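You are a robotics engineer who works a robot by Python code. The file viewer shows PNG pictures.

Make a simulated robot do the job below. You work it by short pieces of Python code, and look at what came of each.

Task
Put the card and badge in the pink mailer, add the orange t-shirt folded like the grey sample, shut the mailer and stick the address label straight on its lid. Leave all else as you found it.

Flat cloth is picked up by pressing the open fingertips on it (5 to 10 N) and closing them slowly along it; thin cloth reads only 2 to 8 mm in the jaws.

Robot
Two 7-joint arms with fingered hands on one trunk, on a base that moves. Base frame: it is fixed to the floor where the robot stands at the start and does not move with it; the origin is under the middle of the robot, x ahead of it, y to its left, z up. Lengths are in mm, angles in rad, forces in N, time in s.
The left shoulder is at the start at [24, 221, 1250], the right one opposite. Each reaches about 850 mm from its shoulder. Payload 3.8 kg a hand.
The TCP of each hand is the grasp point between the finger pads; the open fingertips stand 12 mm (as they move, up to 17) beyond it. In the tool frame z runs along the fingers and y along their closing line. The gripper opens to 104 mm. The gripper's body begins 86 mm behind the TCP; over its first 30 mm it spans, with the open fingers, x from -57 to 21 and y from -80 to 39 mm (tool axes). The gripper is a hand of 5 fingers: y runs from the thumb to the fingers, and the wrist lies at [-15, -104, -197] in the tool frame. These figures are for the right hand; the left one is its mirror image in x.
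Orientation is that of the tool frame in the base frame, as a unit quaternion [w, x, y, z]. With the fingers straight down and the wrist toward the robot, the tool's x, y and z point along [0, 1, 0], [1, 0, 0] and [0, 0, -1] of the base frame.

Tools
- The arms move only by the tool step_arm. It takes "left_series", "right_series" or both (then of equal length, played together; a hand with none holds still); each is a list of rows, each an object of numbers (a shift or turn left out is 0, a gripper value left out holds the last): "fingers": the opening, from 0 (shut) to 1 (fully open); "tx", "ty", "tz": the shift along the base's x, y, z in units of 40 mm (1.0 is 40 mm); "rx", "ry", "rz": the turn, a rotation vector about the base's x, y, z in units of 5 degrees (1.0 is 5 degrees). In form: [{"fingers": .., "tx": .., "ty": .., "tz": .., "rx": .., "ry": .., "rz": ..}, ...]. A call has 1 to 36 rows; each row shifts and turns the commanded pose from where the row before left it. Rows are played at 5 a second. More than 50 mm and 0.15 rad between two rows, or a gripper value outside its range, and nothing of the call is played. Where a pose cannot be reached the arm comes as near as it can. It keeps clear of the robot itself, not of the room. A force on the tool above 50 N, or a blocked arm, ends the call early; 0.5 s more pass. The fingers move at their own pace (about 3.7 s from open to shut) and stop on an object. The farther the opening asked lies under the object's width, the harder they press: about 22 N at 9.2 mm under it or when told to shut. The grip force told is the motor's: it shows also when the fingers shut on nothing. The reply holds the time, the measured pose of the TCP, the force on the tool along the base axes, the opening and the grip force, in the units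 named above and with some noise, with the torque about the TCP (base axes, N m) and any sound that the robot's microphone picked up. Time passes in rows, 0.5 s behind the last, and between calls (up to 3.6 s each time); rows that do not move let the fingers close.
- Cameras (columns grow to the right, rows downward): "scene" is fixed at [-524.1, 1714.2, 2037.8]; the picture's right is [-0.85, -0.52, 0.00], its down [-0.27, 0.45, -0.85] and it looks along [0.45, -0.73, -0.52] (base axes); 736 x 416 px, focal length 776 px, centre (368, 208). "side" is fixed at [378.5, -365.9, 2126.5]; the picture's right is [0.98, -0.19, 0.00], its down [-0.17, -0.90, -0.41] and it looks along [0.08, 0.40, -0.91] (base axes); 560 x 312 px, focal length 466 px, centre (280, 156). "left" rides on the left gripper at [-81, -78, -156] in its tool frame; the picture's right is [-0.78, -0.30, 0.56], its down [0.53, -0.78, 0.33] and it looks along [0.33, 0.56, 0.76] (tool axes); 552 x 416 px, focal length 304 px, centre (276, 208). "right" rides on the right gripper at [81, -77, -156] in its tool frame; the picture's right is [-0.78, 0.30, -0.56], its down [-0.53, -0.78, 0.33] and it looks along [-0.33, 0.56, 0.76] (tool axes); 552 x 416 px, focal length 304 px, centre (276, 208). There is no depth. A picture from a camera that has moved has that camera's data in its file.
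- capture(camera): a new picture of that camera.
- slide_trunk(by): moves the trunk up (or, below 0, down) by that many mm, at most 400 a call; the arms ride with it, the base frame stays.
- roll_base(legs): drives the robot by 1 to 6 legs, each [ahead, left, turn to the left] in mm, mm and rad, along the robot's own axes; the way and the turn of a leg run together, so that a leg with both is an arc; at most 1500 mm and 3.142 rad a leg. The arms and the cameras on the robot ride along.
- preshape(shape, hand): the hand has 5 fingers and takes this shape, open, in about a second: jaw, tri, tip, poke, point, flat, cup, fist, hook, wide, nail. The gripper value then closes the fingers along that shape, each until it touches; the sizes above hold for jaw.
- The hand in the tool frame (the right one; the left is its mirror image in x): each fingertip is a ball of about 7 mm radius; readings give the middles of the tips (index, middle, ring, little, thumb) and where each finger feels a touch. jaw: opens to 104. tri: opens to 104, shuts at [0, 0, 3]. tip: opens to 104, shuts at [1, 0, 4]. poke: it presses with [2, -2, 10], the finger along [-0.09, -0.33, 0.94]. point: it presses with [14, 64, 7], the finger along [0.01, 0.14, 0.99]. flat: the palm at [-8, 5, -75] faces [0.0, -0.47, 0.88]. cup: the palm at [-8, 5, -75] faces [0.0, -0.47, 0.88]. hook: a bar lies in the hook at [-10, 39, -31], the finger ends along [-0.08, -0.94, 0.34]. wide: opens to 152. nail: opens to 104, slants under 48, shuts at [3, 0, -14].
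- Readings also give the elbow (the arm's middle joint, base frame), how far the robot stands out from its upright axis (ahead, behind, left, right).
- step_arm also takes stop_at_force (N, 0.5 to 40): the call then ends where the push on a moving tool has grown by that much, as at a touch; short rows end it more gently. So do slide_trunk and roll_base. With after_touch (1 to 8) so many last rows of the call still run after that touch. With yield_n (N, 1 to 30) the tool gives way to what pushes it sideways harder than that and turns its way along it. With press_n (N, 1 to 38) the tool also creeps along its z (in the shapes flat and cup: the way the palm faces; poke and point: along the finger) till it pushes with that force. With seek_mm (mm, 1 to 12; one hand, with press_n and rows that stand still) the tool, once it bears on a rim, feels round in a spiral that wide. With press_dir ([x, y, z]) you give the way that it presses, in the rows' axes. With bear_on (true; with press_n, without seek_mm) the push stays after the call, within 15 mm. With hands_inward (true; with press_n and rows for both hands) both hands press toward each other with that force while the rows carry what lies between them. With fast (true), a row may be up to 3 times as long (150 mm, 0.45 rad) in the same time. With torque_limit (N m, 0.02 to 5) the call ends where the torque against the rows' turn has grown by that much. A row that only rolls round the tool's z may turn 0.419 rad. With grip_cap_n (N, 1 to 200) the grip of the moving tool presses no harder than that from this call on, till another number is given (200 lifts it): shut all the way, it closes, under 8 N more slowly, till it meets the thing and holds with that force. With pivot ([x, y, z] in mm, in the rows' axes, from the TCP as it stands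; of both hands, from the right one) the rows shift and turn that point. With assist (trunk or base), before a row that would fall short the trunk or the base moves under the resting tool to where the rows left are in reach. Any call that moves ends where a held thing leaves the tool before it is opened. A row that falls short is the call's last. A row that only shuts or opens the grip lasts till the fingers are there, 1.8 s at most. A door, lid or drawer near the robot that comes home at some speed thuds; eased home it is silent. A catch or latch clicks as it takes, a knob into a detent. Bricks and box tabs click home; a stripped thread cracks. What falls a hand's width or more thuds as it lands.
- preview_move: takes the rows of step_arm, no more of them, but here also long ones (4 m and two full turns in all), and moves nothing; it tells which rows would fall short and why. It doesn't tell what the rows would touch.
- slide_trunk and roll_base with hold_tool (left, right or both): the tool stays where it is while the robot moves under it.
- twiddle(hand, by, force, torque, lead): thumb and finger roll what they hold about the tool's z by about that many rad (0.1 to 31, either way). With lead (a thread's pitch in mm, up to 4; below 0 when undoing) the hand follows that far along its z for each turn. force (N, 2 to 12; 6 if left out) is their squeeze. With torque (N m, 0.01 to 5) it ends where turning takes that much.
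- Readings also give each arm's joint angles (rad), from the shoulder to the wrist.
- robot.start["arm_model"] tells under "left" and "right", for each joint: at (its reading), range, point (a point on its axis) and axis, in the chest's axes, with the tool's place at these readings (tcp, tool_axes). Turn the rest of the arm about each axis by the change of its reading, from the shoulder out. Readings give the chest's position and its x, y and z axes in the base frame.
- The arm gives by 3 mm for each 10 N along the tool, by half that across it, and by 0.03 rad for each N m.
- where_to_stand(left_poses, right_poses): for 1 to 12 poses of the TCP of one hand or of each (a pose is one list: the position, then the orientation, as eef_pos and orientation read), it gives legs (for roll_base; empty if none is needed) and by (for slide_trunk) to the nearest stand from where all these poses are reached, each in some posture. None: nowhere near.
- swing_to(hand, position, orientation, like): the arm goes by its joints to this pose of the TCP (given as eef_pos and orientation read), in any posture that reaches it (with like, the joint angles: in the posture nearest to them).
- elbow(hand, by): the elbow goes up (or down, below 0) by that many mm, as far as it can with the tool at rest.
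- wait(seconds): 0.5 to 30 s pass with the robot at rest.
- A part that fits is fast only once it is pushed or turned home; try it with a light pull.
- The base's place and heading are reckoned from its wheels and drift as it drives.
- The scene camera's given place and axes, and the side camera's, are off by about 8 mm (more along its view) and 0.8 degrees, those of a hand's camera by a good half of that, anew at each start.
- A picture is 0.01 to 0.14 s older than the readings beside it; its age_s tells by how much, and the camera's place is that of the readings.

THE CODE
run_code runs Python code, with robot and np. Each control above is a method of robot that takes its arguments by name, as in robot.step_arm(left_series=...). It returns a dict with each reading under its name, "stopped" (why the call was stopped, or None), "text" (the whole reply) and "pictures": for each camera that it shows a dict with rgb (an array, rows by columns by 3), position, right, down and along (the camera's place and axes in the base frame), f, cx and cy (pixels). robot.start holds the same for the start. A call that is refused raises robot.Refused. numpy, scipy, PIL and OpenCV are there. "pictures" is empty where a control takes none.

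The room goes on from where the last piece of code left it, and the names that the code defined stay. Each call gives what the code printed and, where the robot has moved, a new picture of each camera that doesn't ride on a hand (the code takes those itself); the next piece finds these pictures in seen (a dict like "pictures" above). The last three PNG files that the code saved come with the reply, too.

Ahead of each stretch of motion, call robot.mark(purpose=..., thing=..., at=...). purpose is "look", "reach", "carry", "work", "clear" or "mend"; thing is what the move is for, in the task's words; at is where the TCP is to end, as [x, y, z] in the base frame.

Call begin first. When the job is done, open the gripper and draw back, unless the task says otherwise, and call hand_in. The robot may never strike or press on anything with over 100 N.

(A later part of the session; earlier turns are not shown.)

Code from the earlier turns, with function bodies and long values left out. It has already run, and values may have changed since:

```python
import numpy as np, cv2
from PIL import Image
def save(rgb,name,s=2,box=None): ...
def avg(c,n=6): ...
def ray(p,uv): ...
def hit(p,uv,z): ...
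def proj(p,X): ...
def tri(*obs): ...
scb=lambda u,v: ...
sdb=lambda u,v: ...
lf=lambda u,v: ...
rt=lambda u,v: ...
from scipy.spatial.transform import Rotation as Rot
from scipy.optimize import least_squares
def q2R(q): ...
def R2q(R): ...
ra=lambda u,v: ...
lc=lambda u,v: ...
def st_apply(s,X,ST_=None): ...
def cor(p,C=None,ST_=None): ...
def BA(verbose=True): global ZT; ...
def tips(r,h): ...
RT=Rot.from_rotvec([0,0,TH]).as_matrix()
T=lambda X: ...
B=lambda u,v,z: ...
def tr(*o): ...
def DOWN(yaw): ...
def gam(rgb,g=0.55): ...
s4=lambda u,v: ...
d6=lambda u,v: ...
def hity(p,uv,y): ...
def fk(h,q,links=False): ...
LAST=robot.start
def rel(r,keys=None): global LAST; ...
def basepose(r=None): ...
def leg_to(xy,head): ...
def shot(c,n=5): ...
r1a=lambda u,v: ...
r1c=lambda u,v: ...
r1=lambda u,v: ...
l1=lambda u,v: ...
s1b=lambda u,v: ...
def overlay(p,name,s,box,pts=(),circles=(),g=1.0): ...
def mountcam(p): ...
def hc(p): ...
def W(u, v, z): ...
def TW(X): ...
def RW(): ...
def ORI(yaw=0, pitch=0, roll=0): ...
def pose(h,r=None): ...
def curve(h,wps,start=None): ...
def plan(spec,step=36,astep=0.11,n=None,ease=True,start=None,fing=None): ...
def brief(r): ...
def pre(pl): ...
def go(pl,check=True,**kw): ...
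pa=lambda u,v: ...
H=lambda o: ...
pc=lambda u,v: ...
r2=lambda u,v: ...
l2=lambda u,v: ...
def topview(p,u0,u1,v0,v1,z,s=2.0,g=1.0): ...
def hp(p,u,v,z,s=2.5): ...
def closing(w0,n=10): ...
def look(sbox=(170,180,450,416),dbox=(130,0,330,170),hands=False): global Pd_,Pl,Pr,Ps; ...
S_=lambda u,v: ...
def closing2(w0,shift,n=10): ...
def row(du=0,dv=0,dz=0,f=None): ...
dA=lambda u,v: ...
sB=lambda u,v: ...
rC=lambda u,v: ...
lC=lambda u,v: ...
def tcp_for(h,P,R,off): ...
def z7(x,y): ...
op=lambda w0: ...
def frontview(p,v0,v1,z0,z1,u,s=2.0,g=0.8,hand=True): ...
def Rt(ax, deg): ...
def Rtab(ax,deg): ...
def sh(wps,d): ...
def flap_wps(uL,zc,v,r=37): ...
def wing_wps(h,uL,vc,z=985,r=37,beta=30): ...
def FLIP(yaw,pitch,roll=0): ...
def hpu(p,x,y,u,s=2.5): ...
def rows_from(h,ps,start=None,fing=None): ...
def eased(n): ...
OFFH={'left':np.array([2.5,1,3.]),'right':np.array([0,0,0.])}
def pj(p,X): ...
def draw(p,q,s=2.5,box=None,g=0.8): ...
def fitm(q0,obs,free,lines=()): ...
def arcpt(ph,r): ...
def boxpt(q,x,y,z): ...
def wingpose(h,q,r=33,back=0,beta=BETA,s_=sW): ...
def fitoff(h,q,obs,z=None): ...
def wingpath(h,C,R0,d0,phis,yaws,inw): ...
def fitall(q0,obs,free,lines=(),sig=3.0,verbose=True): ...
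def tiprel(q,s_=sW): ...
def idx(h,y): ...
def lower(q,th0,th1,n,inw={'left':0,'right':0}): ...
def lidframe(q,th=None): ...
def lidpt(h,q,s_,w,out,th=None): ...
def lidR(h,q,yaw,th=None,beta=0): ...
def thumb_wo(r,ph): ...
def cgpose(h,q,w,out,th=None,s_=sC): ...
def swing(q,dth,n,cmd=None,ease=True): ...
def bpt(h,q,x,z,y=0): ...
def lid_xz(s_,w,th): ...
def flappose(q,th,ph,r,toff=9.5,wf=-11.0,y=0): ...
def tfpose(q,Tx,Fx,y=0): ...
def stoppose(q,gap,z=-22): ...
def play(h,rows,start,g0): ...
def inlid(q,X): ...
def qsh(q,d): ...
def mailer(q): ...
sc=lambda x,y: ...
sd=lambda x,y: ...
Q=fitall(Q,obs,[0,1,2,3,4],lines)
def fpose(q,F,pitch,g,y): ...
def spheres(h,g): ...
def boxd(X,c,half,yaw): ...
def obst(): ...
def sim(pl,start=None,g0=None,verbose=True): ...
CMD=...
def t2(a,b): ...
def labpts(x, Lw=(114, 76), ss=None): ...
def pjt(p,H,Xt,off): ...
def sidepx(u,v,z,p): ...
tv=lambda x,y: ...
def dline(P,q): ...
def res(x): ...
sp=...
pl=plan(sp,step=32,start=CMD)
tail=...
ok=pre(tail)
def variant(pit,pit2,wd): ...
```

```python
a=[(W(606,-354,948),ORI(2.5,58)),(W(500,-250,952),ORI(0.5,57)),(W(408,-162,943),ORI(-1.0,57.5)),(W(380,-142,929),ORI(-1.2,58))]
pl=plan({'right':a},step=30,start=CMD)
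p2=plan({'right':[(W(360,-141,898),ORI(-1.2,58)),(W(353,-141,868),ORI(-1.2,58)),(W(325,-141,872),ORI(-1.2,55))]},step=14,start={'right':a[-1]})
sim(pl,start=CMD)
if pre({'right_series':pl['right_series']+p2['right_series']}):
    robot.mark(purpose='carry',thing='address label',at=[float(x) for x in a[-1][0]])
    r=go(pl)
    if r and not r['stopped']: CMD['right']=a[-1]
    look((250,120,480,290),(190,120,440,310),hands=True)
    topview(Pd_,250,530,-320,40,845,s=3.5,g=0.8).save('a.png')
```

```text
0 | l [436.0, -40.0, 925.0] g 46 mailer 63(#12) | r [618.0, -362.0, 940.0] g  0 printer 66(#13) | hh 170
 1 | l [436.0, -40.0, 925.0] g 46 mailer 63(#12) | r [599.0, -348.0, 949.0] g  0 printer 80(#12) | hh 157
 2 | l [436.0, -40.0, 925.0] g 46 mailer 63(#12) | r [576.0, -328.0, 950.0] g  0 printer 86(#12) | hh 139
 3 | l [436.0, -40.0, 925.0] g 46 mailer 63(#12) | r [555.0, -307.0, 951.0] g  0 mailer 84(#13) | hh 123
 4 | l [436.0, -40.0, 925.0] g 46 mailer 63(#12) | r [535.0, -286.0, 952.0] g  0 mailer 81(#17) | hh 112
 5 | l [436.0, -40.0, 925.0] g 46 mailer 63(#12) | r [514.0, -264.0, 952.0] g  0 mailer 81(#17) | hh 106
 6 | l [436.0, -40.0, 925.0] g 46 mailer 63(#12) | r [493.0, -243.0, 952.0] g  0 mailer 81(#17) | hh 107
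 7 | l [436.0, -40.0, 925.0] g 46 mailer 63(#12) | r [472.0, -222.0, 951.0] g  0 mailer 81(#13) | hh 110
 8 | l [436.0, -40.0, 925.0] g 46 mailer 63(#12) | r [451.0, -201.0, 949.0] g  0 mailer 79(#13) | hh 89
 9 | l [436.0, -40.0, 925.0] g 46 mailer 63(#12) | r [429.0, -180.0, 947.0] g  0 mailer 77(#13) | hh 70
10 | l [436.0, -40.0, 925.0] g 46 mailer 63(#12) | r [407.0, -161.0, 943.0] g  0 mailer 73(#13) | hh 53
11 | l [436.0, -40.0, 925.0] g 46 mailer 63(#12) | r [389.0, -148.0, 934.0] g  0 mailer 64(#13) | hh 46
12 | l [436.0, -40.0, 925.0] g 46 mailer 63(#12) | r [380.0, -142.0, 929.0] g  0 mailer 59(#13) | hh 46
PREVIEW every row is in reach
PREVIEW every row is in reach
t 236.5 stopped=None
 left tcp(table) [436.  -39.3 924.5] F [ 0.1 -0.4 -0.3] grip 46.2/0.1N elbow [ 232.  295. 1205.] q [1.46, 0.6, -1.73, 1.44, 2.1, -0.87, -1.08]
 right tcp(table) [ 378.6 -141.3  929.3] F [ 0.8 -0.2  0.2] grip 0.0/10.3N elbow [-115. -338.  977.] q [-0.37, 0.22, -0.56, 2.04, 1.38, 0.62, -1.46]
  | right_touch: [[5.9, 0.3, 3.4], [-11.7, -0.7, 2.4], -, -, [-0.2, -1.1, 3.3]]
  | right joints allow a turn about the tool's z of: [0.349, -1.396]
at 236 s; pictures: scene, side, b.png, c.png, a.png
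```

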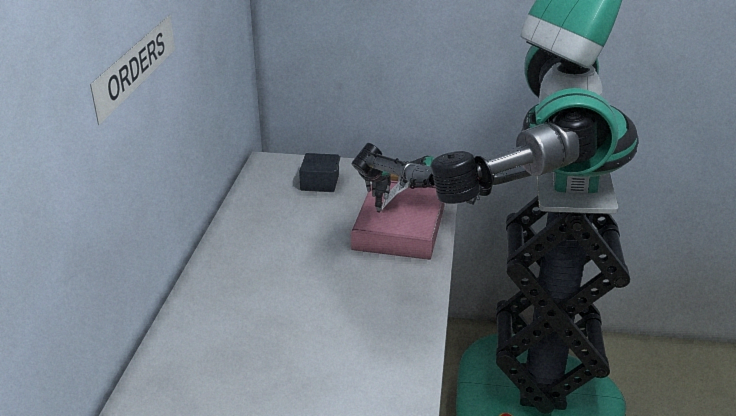

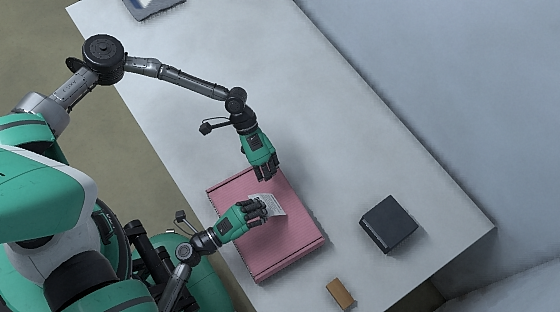

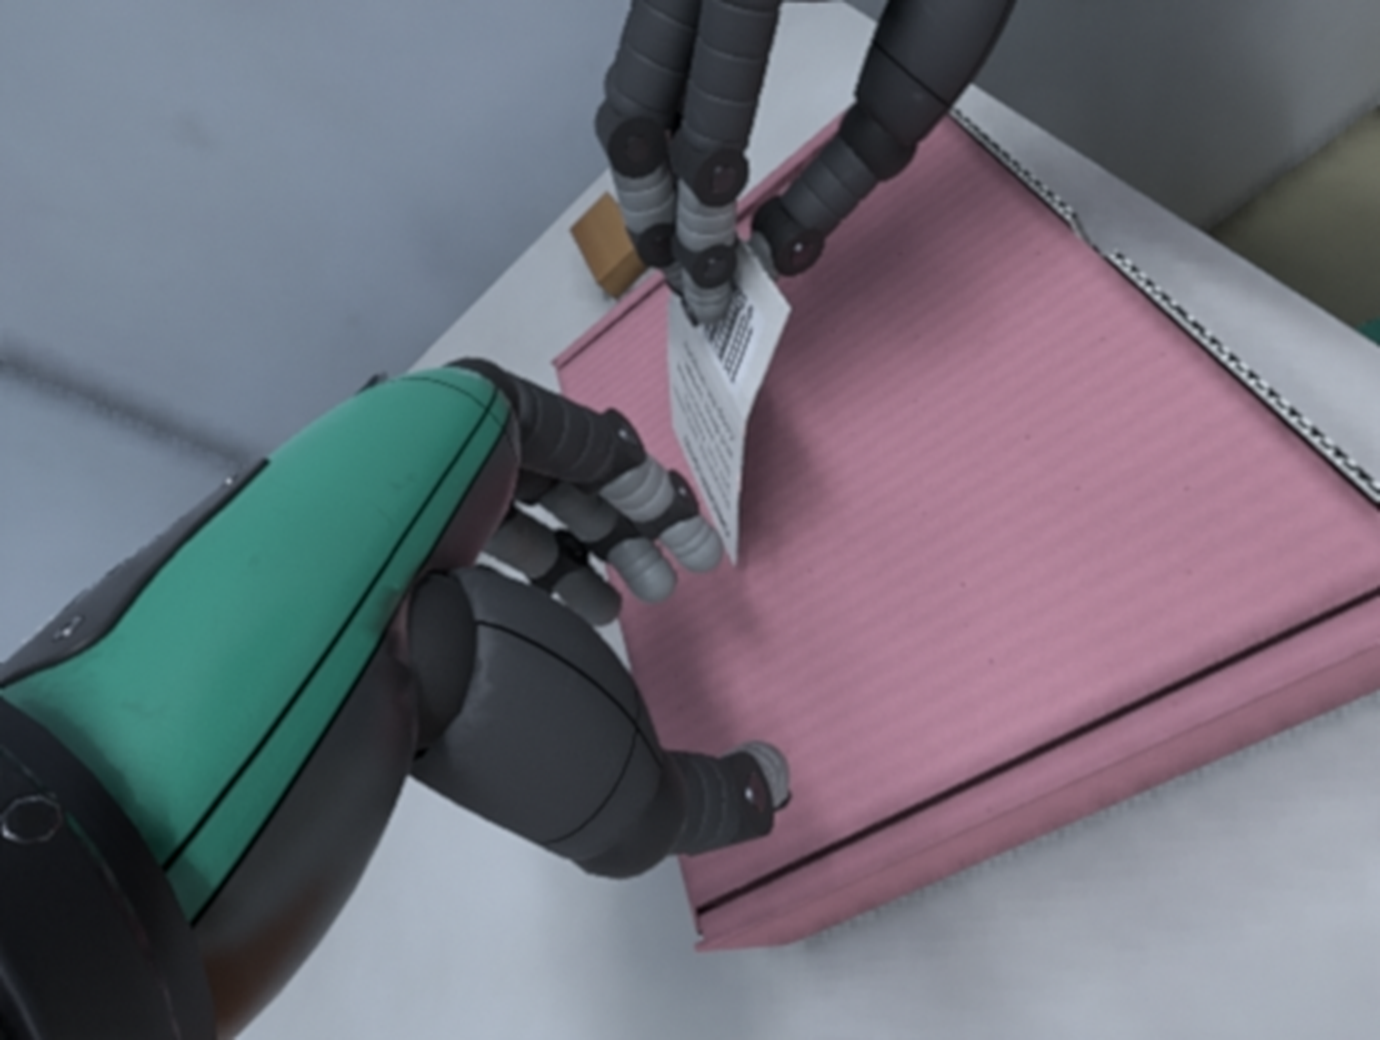

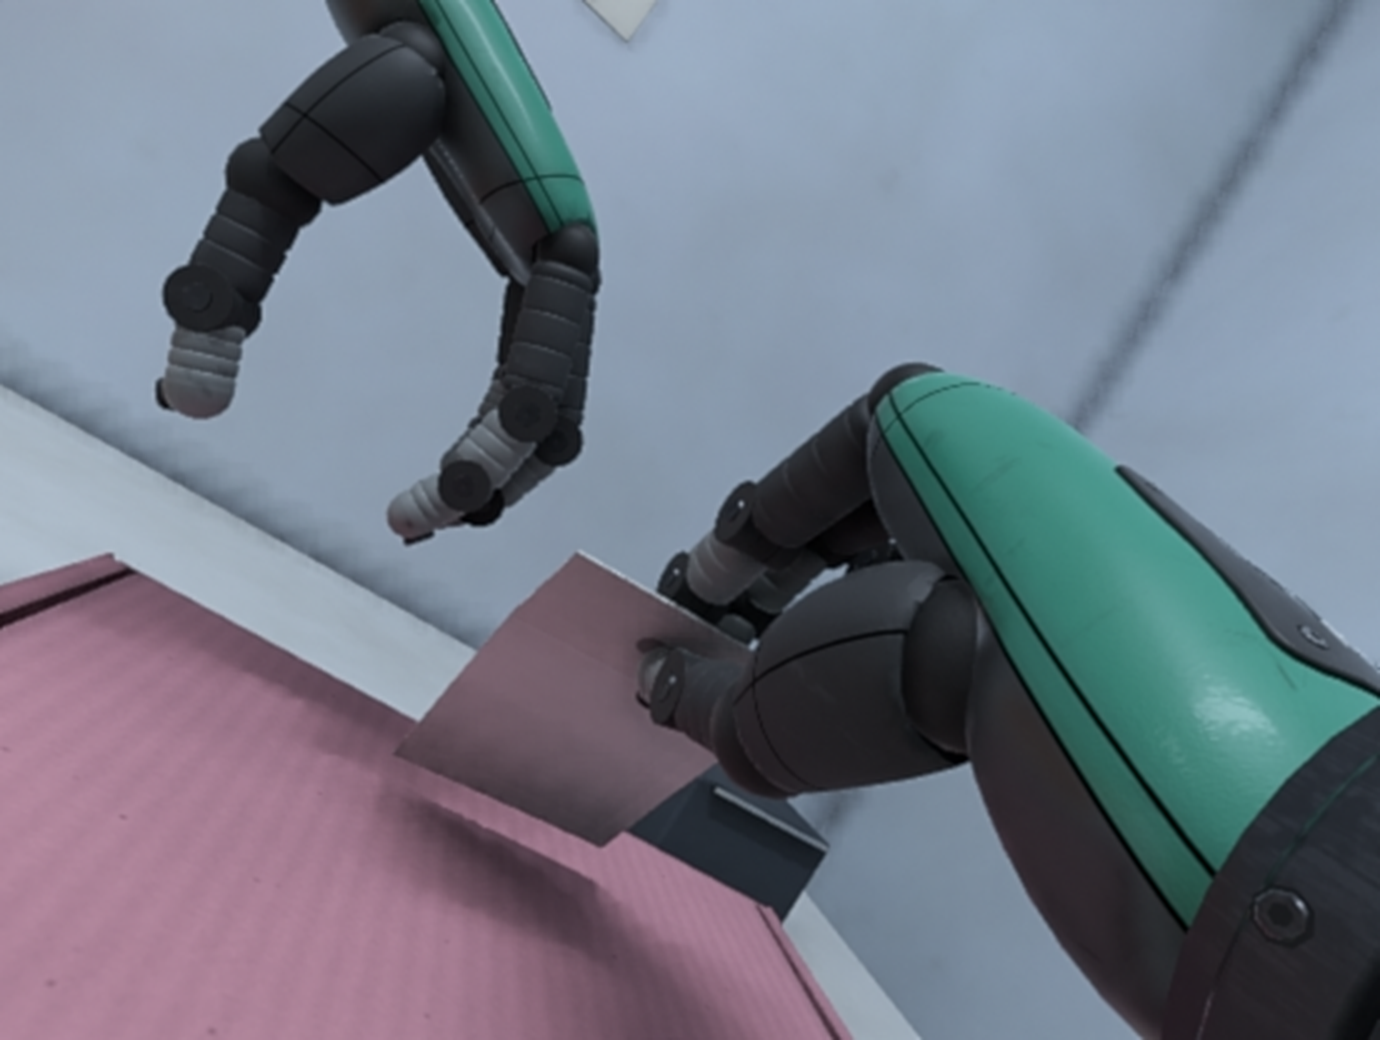

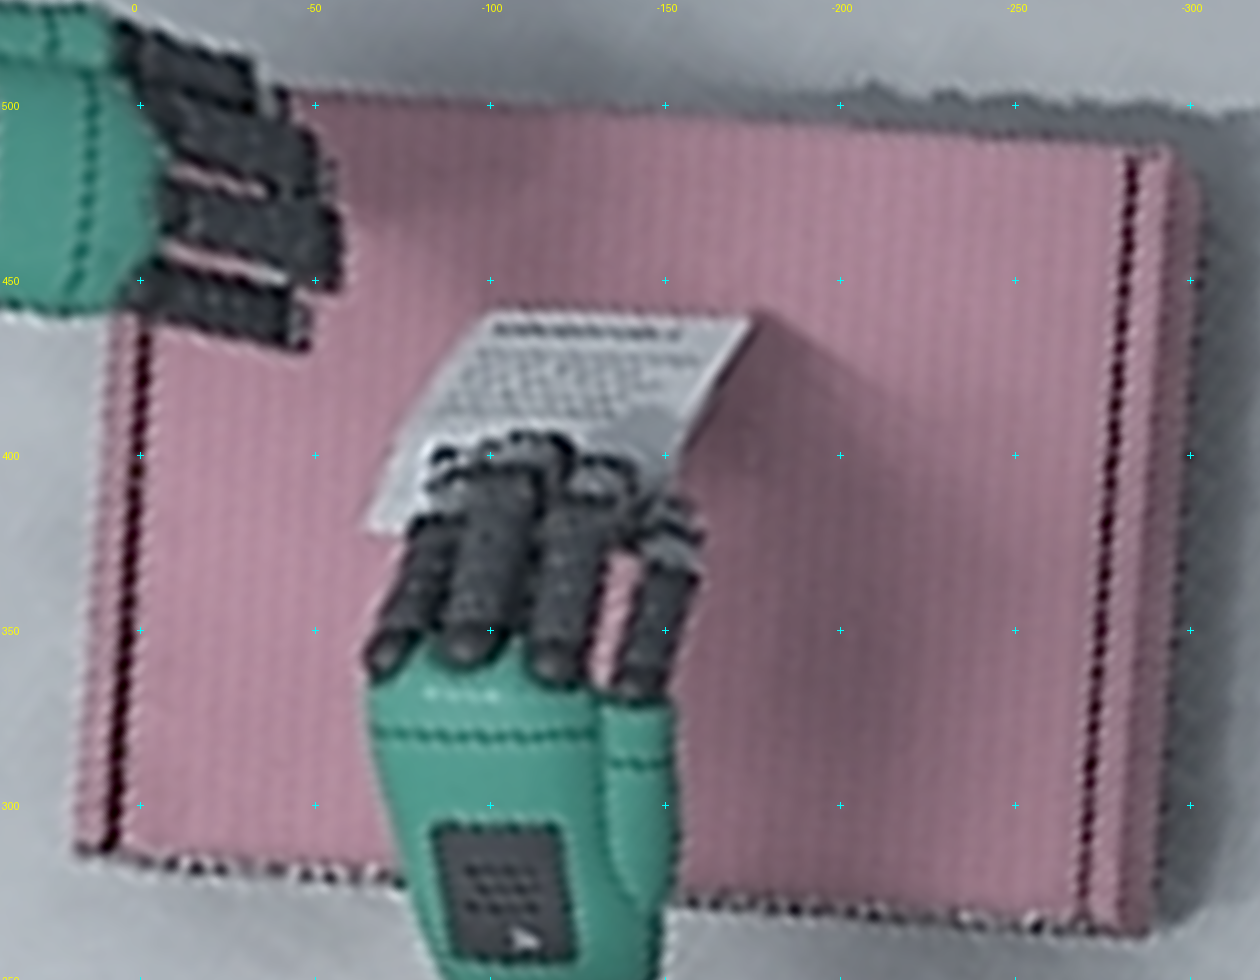

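```python
Pl2,Pr2,Pd2,Ps2=shot('left',10),shot('right',10),shot('side',12),shot('scene',8); H2=pose('right')
def crop(p,box,s,g=0.75): 
    im=Image.fromarray(gam(p['rgb'],g)).crop(box); return im.resize((im.width*s,im.height*s),Image.BICUBIC)
crop(Pl2,(240,70,350,240),7).save('a.png'); crop(Pr2,(140,205,330,380),7).save('b.png'); crop(Pd2,(200,155,340,295),8).save('c.png')
```

```text
at 236 s; pictures: a.png, b.png, c.png
```

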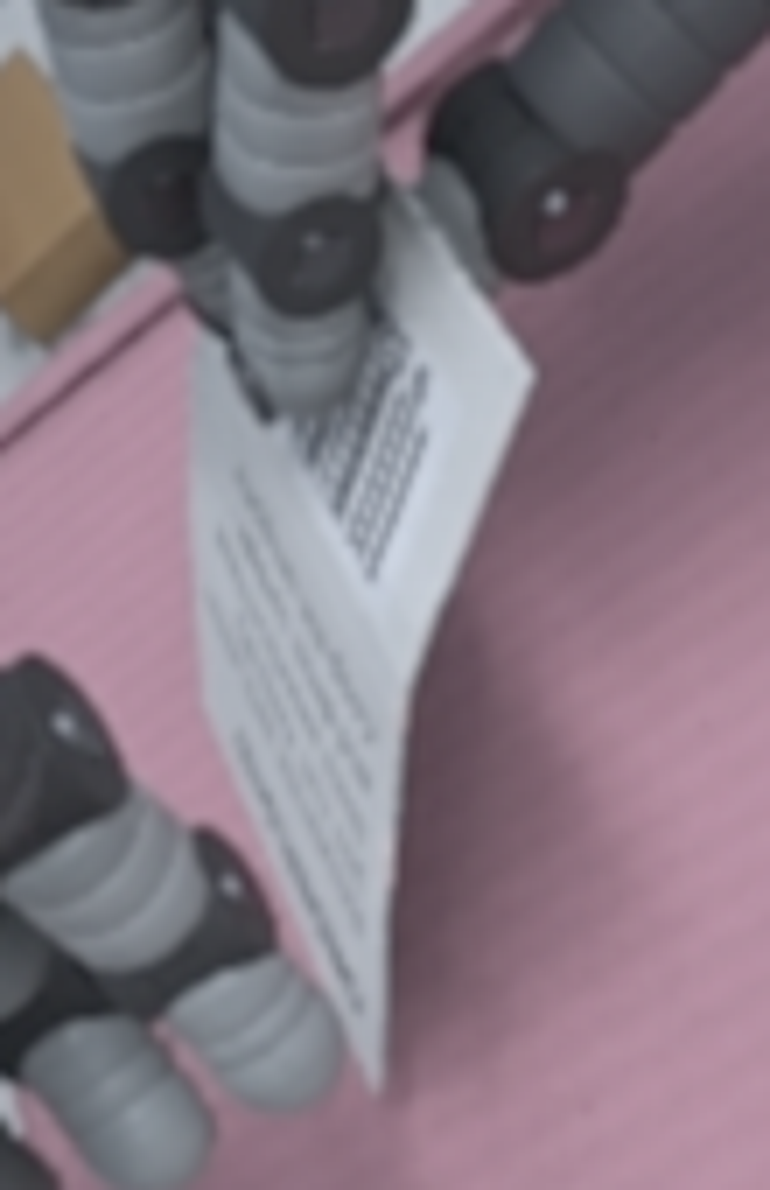

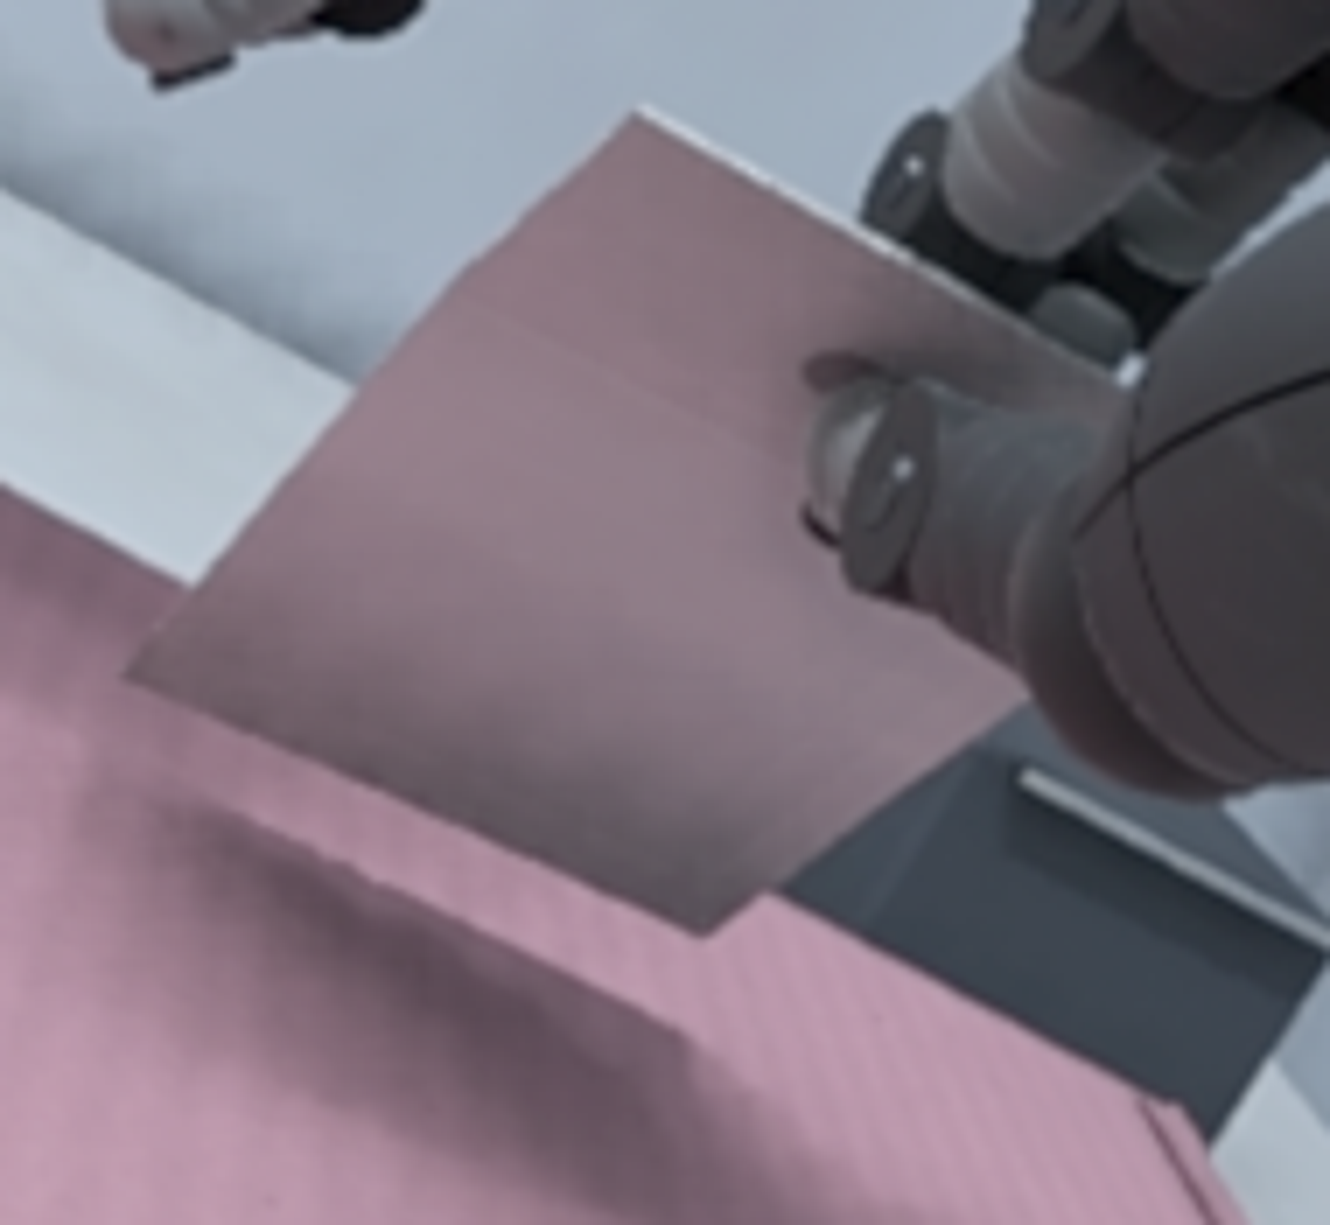

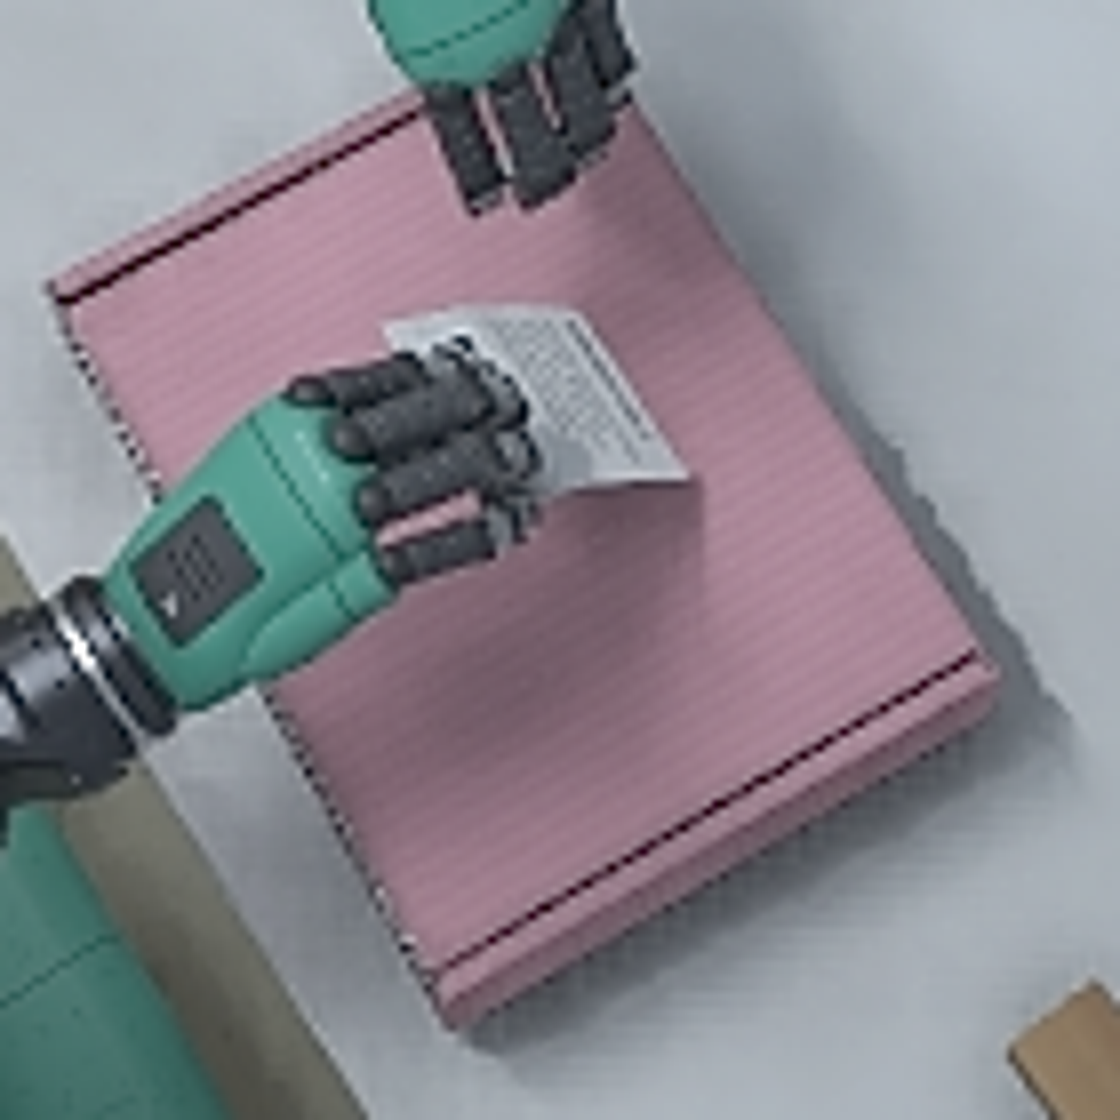

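```python
def camT(p):
    if p['cam'] in('left','right'):
        q=hc(p); B=RW().T@np.array([q['right'],q['down'],q['along']]).T; o=TW(q['position'])
    else:
        q=cor(p); B=RT.T@np.array([q['right'],q['down'],q['along']]).T; o=RT.T@q['position']
    U,_,Vt=np.linalg.svd(B); return o,U@Vt
def prj(p,d,X):
    o,B=camT(p); B=Rot.from_rotvec(np.radians(d[3:])).as_matrix()@B; Y=(np.atleast_2d(X)-o+d[:3])@B
    return np.c_[p['cx']+p['f']*Y[:,0]/Y[:,2],p['cy']+p['f']*Y[:,1]/Y[:,2]]
def lab3(x):
    # near-edge centre (3), yaw, roll, three slopes, lengths l1,l2,l3, width
    Rl=Rtab([0,0,1],x[3])@Rtab([1,0,0],x[4]); c=[np.array(x[:3])]
    for a,l in zip(np.radians(x[5:8]),x[8:11]): c.append(c[-1]+Rl@np.array([np.cos(a),0,-np.sin(a)])*l)
    c=np.array(c); w=Rl@[0,x[11]/2,0]; L,R_=c+w,c-w
    return {'NL':L[0],'K1L':L[1],'K2L':L[2],'FL':L[3],'NR':R_[0],'K1R':R_[1],'K2R':R_[2],'FR':R_[3],'L':L,'R':R_,'N':np.array([L[0],R_[0]]),'F':np.array([L[3],R_[3]])}
def boxm(b):
    q=np.array([b[0],b[1],b[2]]); f=lambda x,y,z=844.5: boxpt(q,x,y,z); D,Wd,sl=b[3:6]
    return {'bL':f(0,Wd),'bR':f(0,-Wd),'fL':f(-D,Wd),'fR':f(-D,-Wd),'back':np.array([f(0,Wd),f(0,-Wd)]),'front':np.array([f(-D+1.5,Wd),f(-D+1.5,-Wd)]),'sL':np.array([f(0,sl,843.5),f(-D,sl,842)]),'sR':np.array([f(0,-sl,843.5),f(-D,-sl,842)])}
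cl=lambda x,y:(240+x/7,70+y/7); cr=lambda x,y:(140+x/7,205+y/7); cd=lambda x,y:(200+x/8,155+y/8); f25=lambda x,y:(x/2.5,y/2.5)
OB={'left':(Pl2,[('NL',cl(537,373)),('K1L',cl(412,688)),('FL',cl(380,1097)),('FR',cl(205,706)),('R',cl(190,460)),('R',cl(196,345)),('N',cl(400,190)),('L',cl(392,890)),('bR',f25(555,362)),('bL',f25(697,946)),('fR',f25(903,66)),('front',f25(1378,499)),('front',f25(1000,152)),('sL',f25(700,912)),('sL',f25(1378,593))]),
    'right':(Pr2,[('NL',cr(640,108)),('K1L',cr(455,280)),('FL',cr(122,678)),('FR',cr(703,939)),('R',cr(1025,708)),('N',cr(1120,388)),('bL',f25(112,554)),('bR',f25(772,908)),('back',cr(0,483)),('back',cr(190,585)),('back',cr(770,893)),('back',cr(1140,1095)),('sL',f25(0,622)),('sR',f25(838,1038))]),
    'side':(Pd2,[('NL',cd(383,322)),('FL',cd(582,312)),('FR',cd(692,479)),('R',cd(560,492)),('fL',cd(46,288)),('bR',cd(998,675)),('fR',cd(443,1003)),('back',cd(640,105)),('sL',cd(60,300)),('sL',cd(420,108)),('sR',cd(443,968)),('sR',cd(975,657))])}
def jfit(OB,x0,extra=None):
    def res(x):
        M=lab3(x[:12]); M.update(boxm(x[12:18])); r=[]
        for k,d in(('left',x[18:24]),('right',x[24:30]),('side',np.zeros(6))):
            p,obs=OB[k]
            for n,uv in obs:
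                P=prj(p,d,M[n]); w=(1.2 if n[0].islower() else 2.5) if k!='side' else 2.5
                r+=list((P[0]-uv)*w) if len(P)==1 else [dline(P,np.array(uv))*w]
        pr=np.r_[(x[8:11]-38.3)/4,(x[8:11].sum()-115)/1,(x[11]-76.4)/0.7,(x[15:18]-[222.5,150.5,139.5])/1.5,x[18:21]/5,x[21:24]/0.7,x[24:27]/5,x[27:30]/0.7]
        return np.r_[r,pr,(extra(x) if extra else [])]
    s=least_squares(res,x0,loss='soft_l1',f_scale=1.5); sd=np.sqrt(np.diag(np.linalg.inv(s.jac.T@s.jac)))
    print('label',s.x[:12].round(1),'sd',sd[:8].round(1)); print('box',s.x[12:18].round(1),'cams',s.x[18:].round(1)); print('res',s.fun.round(1)); return s.x
XJ=jfit(OB,np.r_[366,-138,940,-3,0,40,52,54,38,38,38,76.4,498.5,-148.5,-4,222.5,150.5,139.5,np.zeros(12)])
M=lab3(XJ); 
for k in('NL','NR','FL','FR'): print(k,M[k].round(1),((M[k]-boxpt(XJ[12:15],0,0,844.5))@Rtab([0,0,1],XJ[14])).round(1))
Rh=RW().T@H2[1]; print('hand x axis',Rh[:,0].round(3),np.degrees(np.arctan2(-Rh[0,0],Rh[1,0])),np.degrees(np.arcsin(Rh[2,0])))
```

```text
label [ 365.1 -133.2  939.4   -2.2   -2.6   38.9   53.1   54.9   37.6   38.4   38.4   76.5] sd [0.7 0.7 0.7 0.3 0.2 0.6 0.8 0.7]
box [ 498.5 -145.2   -4.1  223.6  148.6  139.7] cams [ 1.3 -5.8  5.9 -0.6 -0.1 -0.5  1.3 -7.3  1.1 -0.3 -0.3  0.3]
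res [-1.   1.2 -0.1 -1.2 -0.3  0.5  0.   0.3  1.6 -1.  -3.  -0.2 -0.6 -0.4  1.3 -0.5  0.2 -0.8  0.   1.7 -0.2 -0.5  0.6 -0.  -0.5  0.7 -0.7 -0.2  2.2  0.7 -2.
  0.  -0.3  0.2  0.1  1.   0.9  0.9  0.2  0.7  0.2 -1.   0.1  1.  -0.6 -0.8  0.5 -0.1  0.2 -0.5 -1.2  0.4 -0.8 -1.1 -0.3 -0.   1.2  1.2  0.7  0.2 -0.2  0.
  0.  -0.6  0.1  0.7 -1.3  0.1  0.3 -1.2  1.2 -0.8 -0.1 -0.7  0.3 -1.5  0.2 -0.5 -0.4  0.4]
NL [366.5 -95.  937.7] [-135.2   40.7   93.2]
NR [ 363.6 -171.4  941.1] [-132.7  -35.7   96.6]
FL [ 440.7 -101.7  852.1] [-60.8  39.2   7.6]
FR [ 437.7 -178.1  855.5] [-58.3 -37.1  11. ]
hand x axis [ 0.  1. -0.] -0.8799962852707034 -0.2525217253955876
at 236 s; pictures: none, as the robot has not moved
```

```python
Q[:3]=XJ[12:15]; OFFH['right']=np.array([1.2,-8.0,0.2])
Rc=Rtab([0,0,1],Q[2])@(Rtab([0,0,1],XJ[3])@Rtab([1,0,0],XJ[4])).T   # correction, table axes
p0,R0=CMD['right']; Rn=RW()@Rc@RW().T@R0
Fc=(M['FL']+M['FR'])/2; tcpw=TW(H2[0])-OFFH['right']; dcm=TW(p0)-TW(H2[0])
Ft=boxpt(Q,-56,0,843.8); t0=Ft+Rc@(tcpw-Fc)      # TCP (world) at the touch
def hv(t):
    a2=38.9+14.2-35.5*t; a3=a2+1.8-18.6*t
    return 38.4*np.array([np.cos(np.radians(a2))+np.cos(np.radians(a3)),np.sin(np.radians(a2))+np.sin(np.radians(a3))])
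ex=Rtab([0,0,1],Q[2])@[1,0,0]; ps=[]
told=lambda x:W(*(x+OFFH['right']+dcm))
Rh_=RW()@Rot.from_rotvec(Rot.from_matrix(Rc).as_rotvec()*0.6).as_matrix()@RW().T@R0
ps.append((told(tcpw*0.5+t0*0.5+[0,0,2]),Rh_)); ps.append((told(t0+[0,0,2]),Rn))
for t in(0.08,0.2,0.34,0.48,0.62,0.76,0.88,0.96,1.0):
    d=hv(t)-hv(0); ps.append((told(t0-ex*(d[0]-0.7*min(1,t*3))+[0,0,d[1]]),Rn))
for p,_ in ps: print(TW(p))
pl={'right_series':rows_from('right',ps,start=CMD['right'])}
sim(pl,start=CMD); pre(pl)
```

```text
[ 381.7 -143.3  926.1]
[ 383.5 -144.7  921.1]
[ 379.8 -144.4  916.2]
[ 374.8 -144.1  911.4]
[ 369.5 -143.7  905.1]
[ 364.7 -143.3  898.2]
[ 360.7 -143.1  890.8]
[ 357.6 -142.8  883.1]
[ 355.6 -142.7  876.2]
[ 354.7 -142.6  871.5]
[ 354.4 -142.6  869.2]
 0 | l [436.0, -40.0, 925.0] g 46 mailer 63(#12) | r [382.0, -143.0, 926.0] g  0 mailer 53(#13) | hh 43
 1 | l [436.0, -40.0, 925.0] g 46 mailer 63(#12) | r [383.0, -145.0, 921.0] g  0 mailer 48(#13) | hh 45
 2 | l [436.0, -40.0, 925.0] g 46 mailer 63(#12) | r [380.0, -144.0, 916.0] g  0 mailer 44(#13) | hh 48
 3 | l [436.0, -40.0, 925.0] g 46 mailer 63(#12) | r [375.0, -144.0, 911.0] g  0 mailer 39(#13) | hh 52
 4 | l [436.0, -40.0, 925.0] g 46 mailer 63(#12) | r [369.0, -144.0, 905.0] g  0 mailer 32(#13) | hh 56
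 5 | l [436.0, -40.0, 925.0] g 46 mailer 63(#12) | r [365.0, -143.0, 898.0] g  0 mailer 25(#13) | hh 60
 6 | l [436.0, -40.0, 925.0] g 46 mailer 63(#12) | r [361.0, -143.0, 891.0] g  0 mailer 18(#13) | hh 64
 7 | l [436.0, -40.0, 925.0] g 46 mailer 63(#12) | r [358.0, -143.0, 883.0] g  0 mailer 10(#13) | hh 68
 8 | l [436.0, -40.0, 925.0] g 46 mailer 63(#12) | r [356.0, -143.0, 876.0] g  0 mailer 3(#13) | hh 71
 9 | l [436.0, -40.0, 925.0] g 46 mailer 63(#12) | r [355.0, -143.0, 872.0] g  0 mailer -1(#13) | hh 74
10 | l [436.0, -40.0, 925.0] g 46 mailer 63(#12) | r [354.0, -143.0, 869.0] g  0 mailer -4(#13) | hh 75
PREVIEW every row is in reach
at 236 s; pictures: scene, side
```

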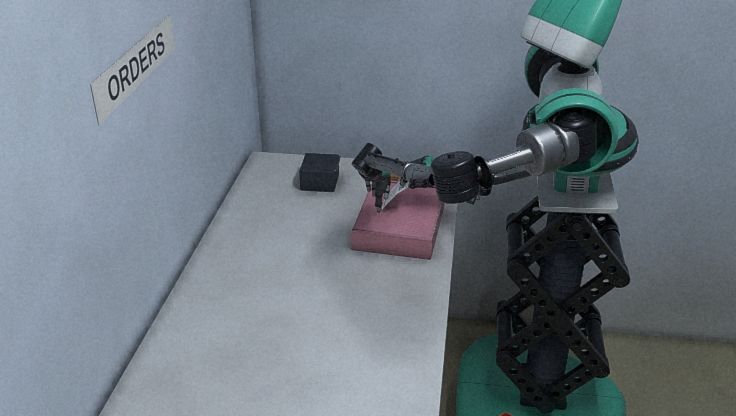

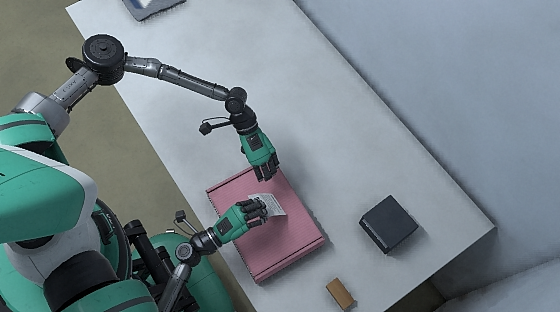

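```python
def rayT(p,d,uv):
    o,B=camT(p); B=Rot.from_rotvec(np.radians(d[3:])).as_matrix()@B; v=B@np.array([(uv[0]-p['cx'])/p['f'],(uv[1]-p['cy'])/p['f'],1]); return o-d[:3],v/np.linalg.norm(v)
def onax(p,d,uv,ax,val):
    o,v=rayT(p,d,uv); return o+v*(val-o[ax])/v[ax]
print('tcp world',tcpw)
for n,xy in {'IP centre':(788,236),'IP low':(815,265),'MCP centre':(878,143),'MCP low':(910,168),'thenar low':(955,108),'thenar2':(1010,15)}.items():
    print(n,[ (onax(Pl2,XJ[18:24],f25(*xy),1,v)-tcpw).round(1) for v in(-133,-128)])
for n,a,b in(('IP',(797,248),(668,686)),('MCP',(885,150),(765,740))):
    o1,d1=rayT(Pl2,XJ[18:24],f25(*a)); o2,d2=rayT(Pr2,XJ[24:30],f25(*b))
    A=np.c_[d1,-d2]; t=np.linalg.lstsq(A,o2-o1,rcond=None)[0]; X=(o1+d1*t[0]+o2+d2*t[1])/2; print(n,(X-tcpw).round(1),np.linalg.norm(o1+d1*t[0]-o2-d2*t[1]).round(1))
```

```text
tcp world [ 377.4 -133.3  929.1]
IP centre [array([-22.3,   0.3,  -2.7]), array([-22.1,   5.3,   1.2])]
IP low [array([-23.6,   0.3, -17.8]), array([-23.4,   5.3, -13.5])]
MCP centre [array([-56.1,   0.3,   0.8]), array([-55. ,   5.3,   4.6])]
MCP low [array([-60.5,   0.3, -13.4]), array([-59.3,   5.3,  -9.2])]
thenar low [array([-77.9,   0.3,  -7.7]), array([-76.3,   5.3,  -3.7])]
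thenar2 [array([-98.8,   0.3,   3.4]), array([-96.6,   5.3,   7.1])]
IP [-21.9   7.1  -4.2] 2.2
MCP [-56.3   3.    0. ] 0.9
at 236 s; pictures: none, as the robot has not moved
```

```python
robot.mark(purpose='carry',thing='address label',at=[float(x) for x in ps[-1][0]])
r=go(pl,stop_at_force=6)
if r and not r['stopped']: CMD['right']=ps[-1]
look((250,120,480,290),(190,120,440,310),hands=True)
Pd_=shot('side',12); topview(Pd_,250,530,-320,40,845,s=3.5,g=0.8).save('a.png')
```

```text
PREVIEW every row is in reach
t 239.8 stopped=None
 left tcp(table) [436.  -39.2 924.6] F [ 0.2 -0.3 -0.4] grip 46.2/0.0N elbow [ 232.  295. 1205.] q [1.46, 0.6, -1.73, 1.44, 2.1, -0.87, -1.08]
 right tcp(table) [ 353.5 -142.   868.8] F [0.  0.  0.6] grip 0.0/10.3N elbow [-112. -350.  978.] q [-0.36, 0.27, -0.64, 1.86, 1.21, 0.79, -1.16]
  | right_touch: [[5.1, -0.8, 3.0], [-11.4, -0.6, 4.0], -, -, [-0.2, -0.8, 2.7]]
  | right joints allow a turn about the tool's z of: [0.349, -4.363]
at 240 s; pictures: scene, side, b.png, c.png, a.png
```

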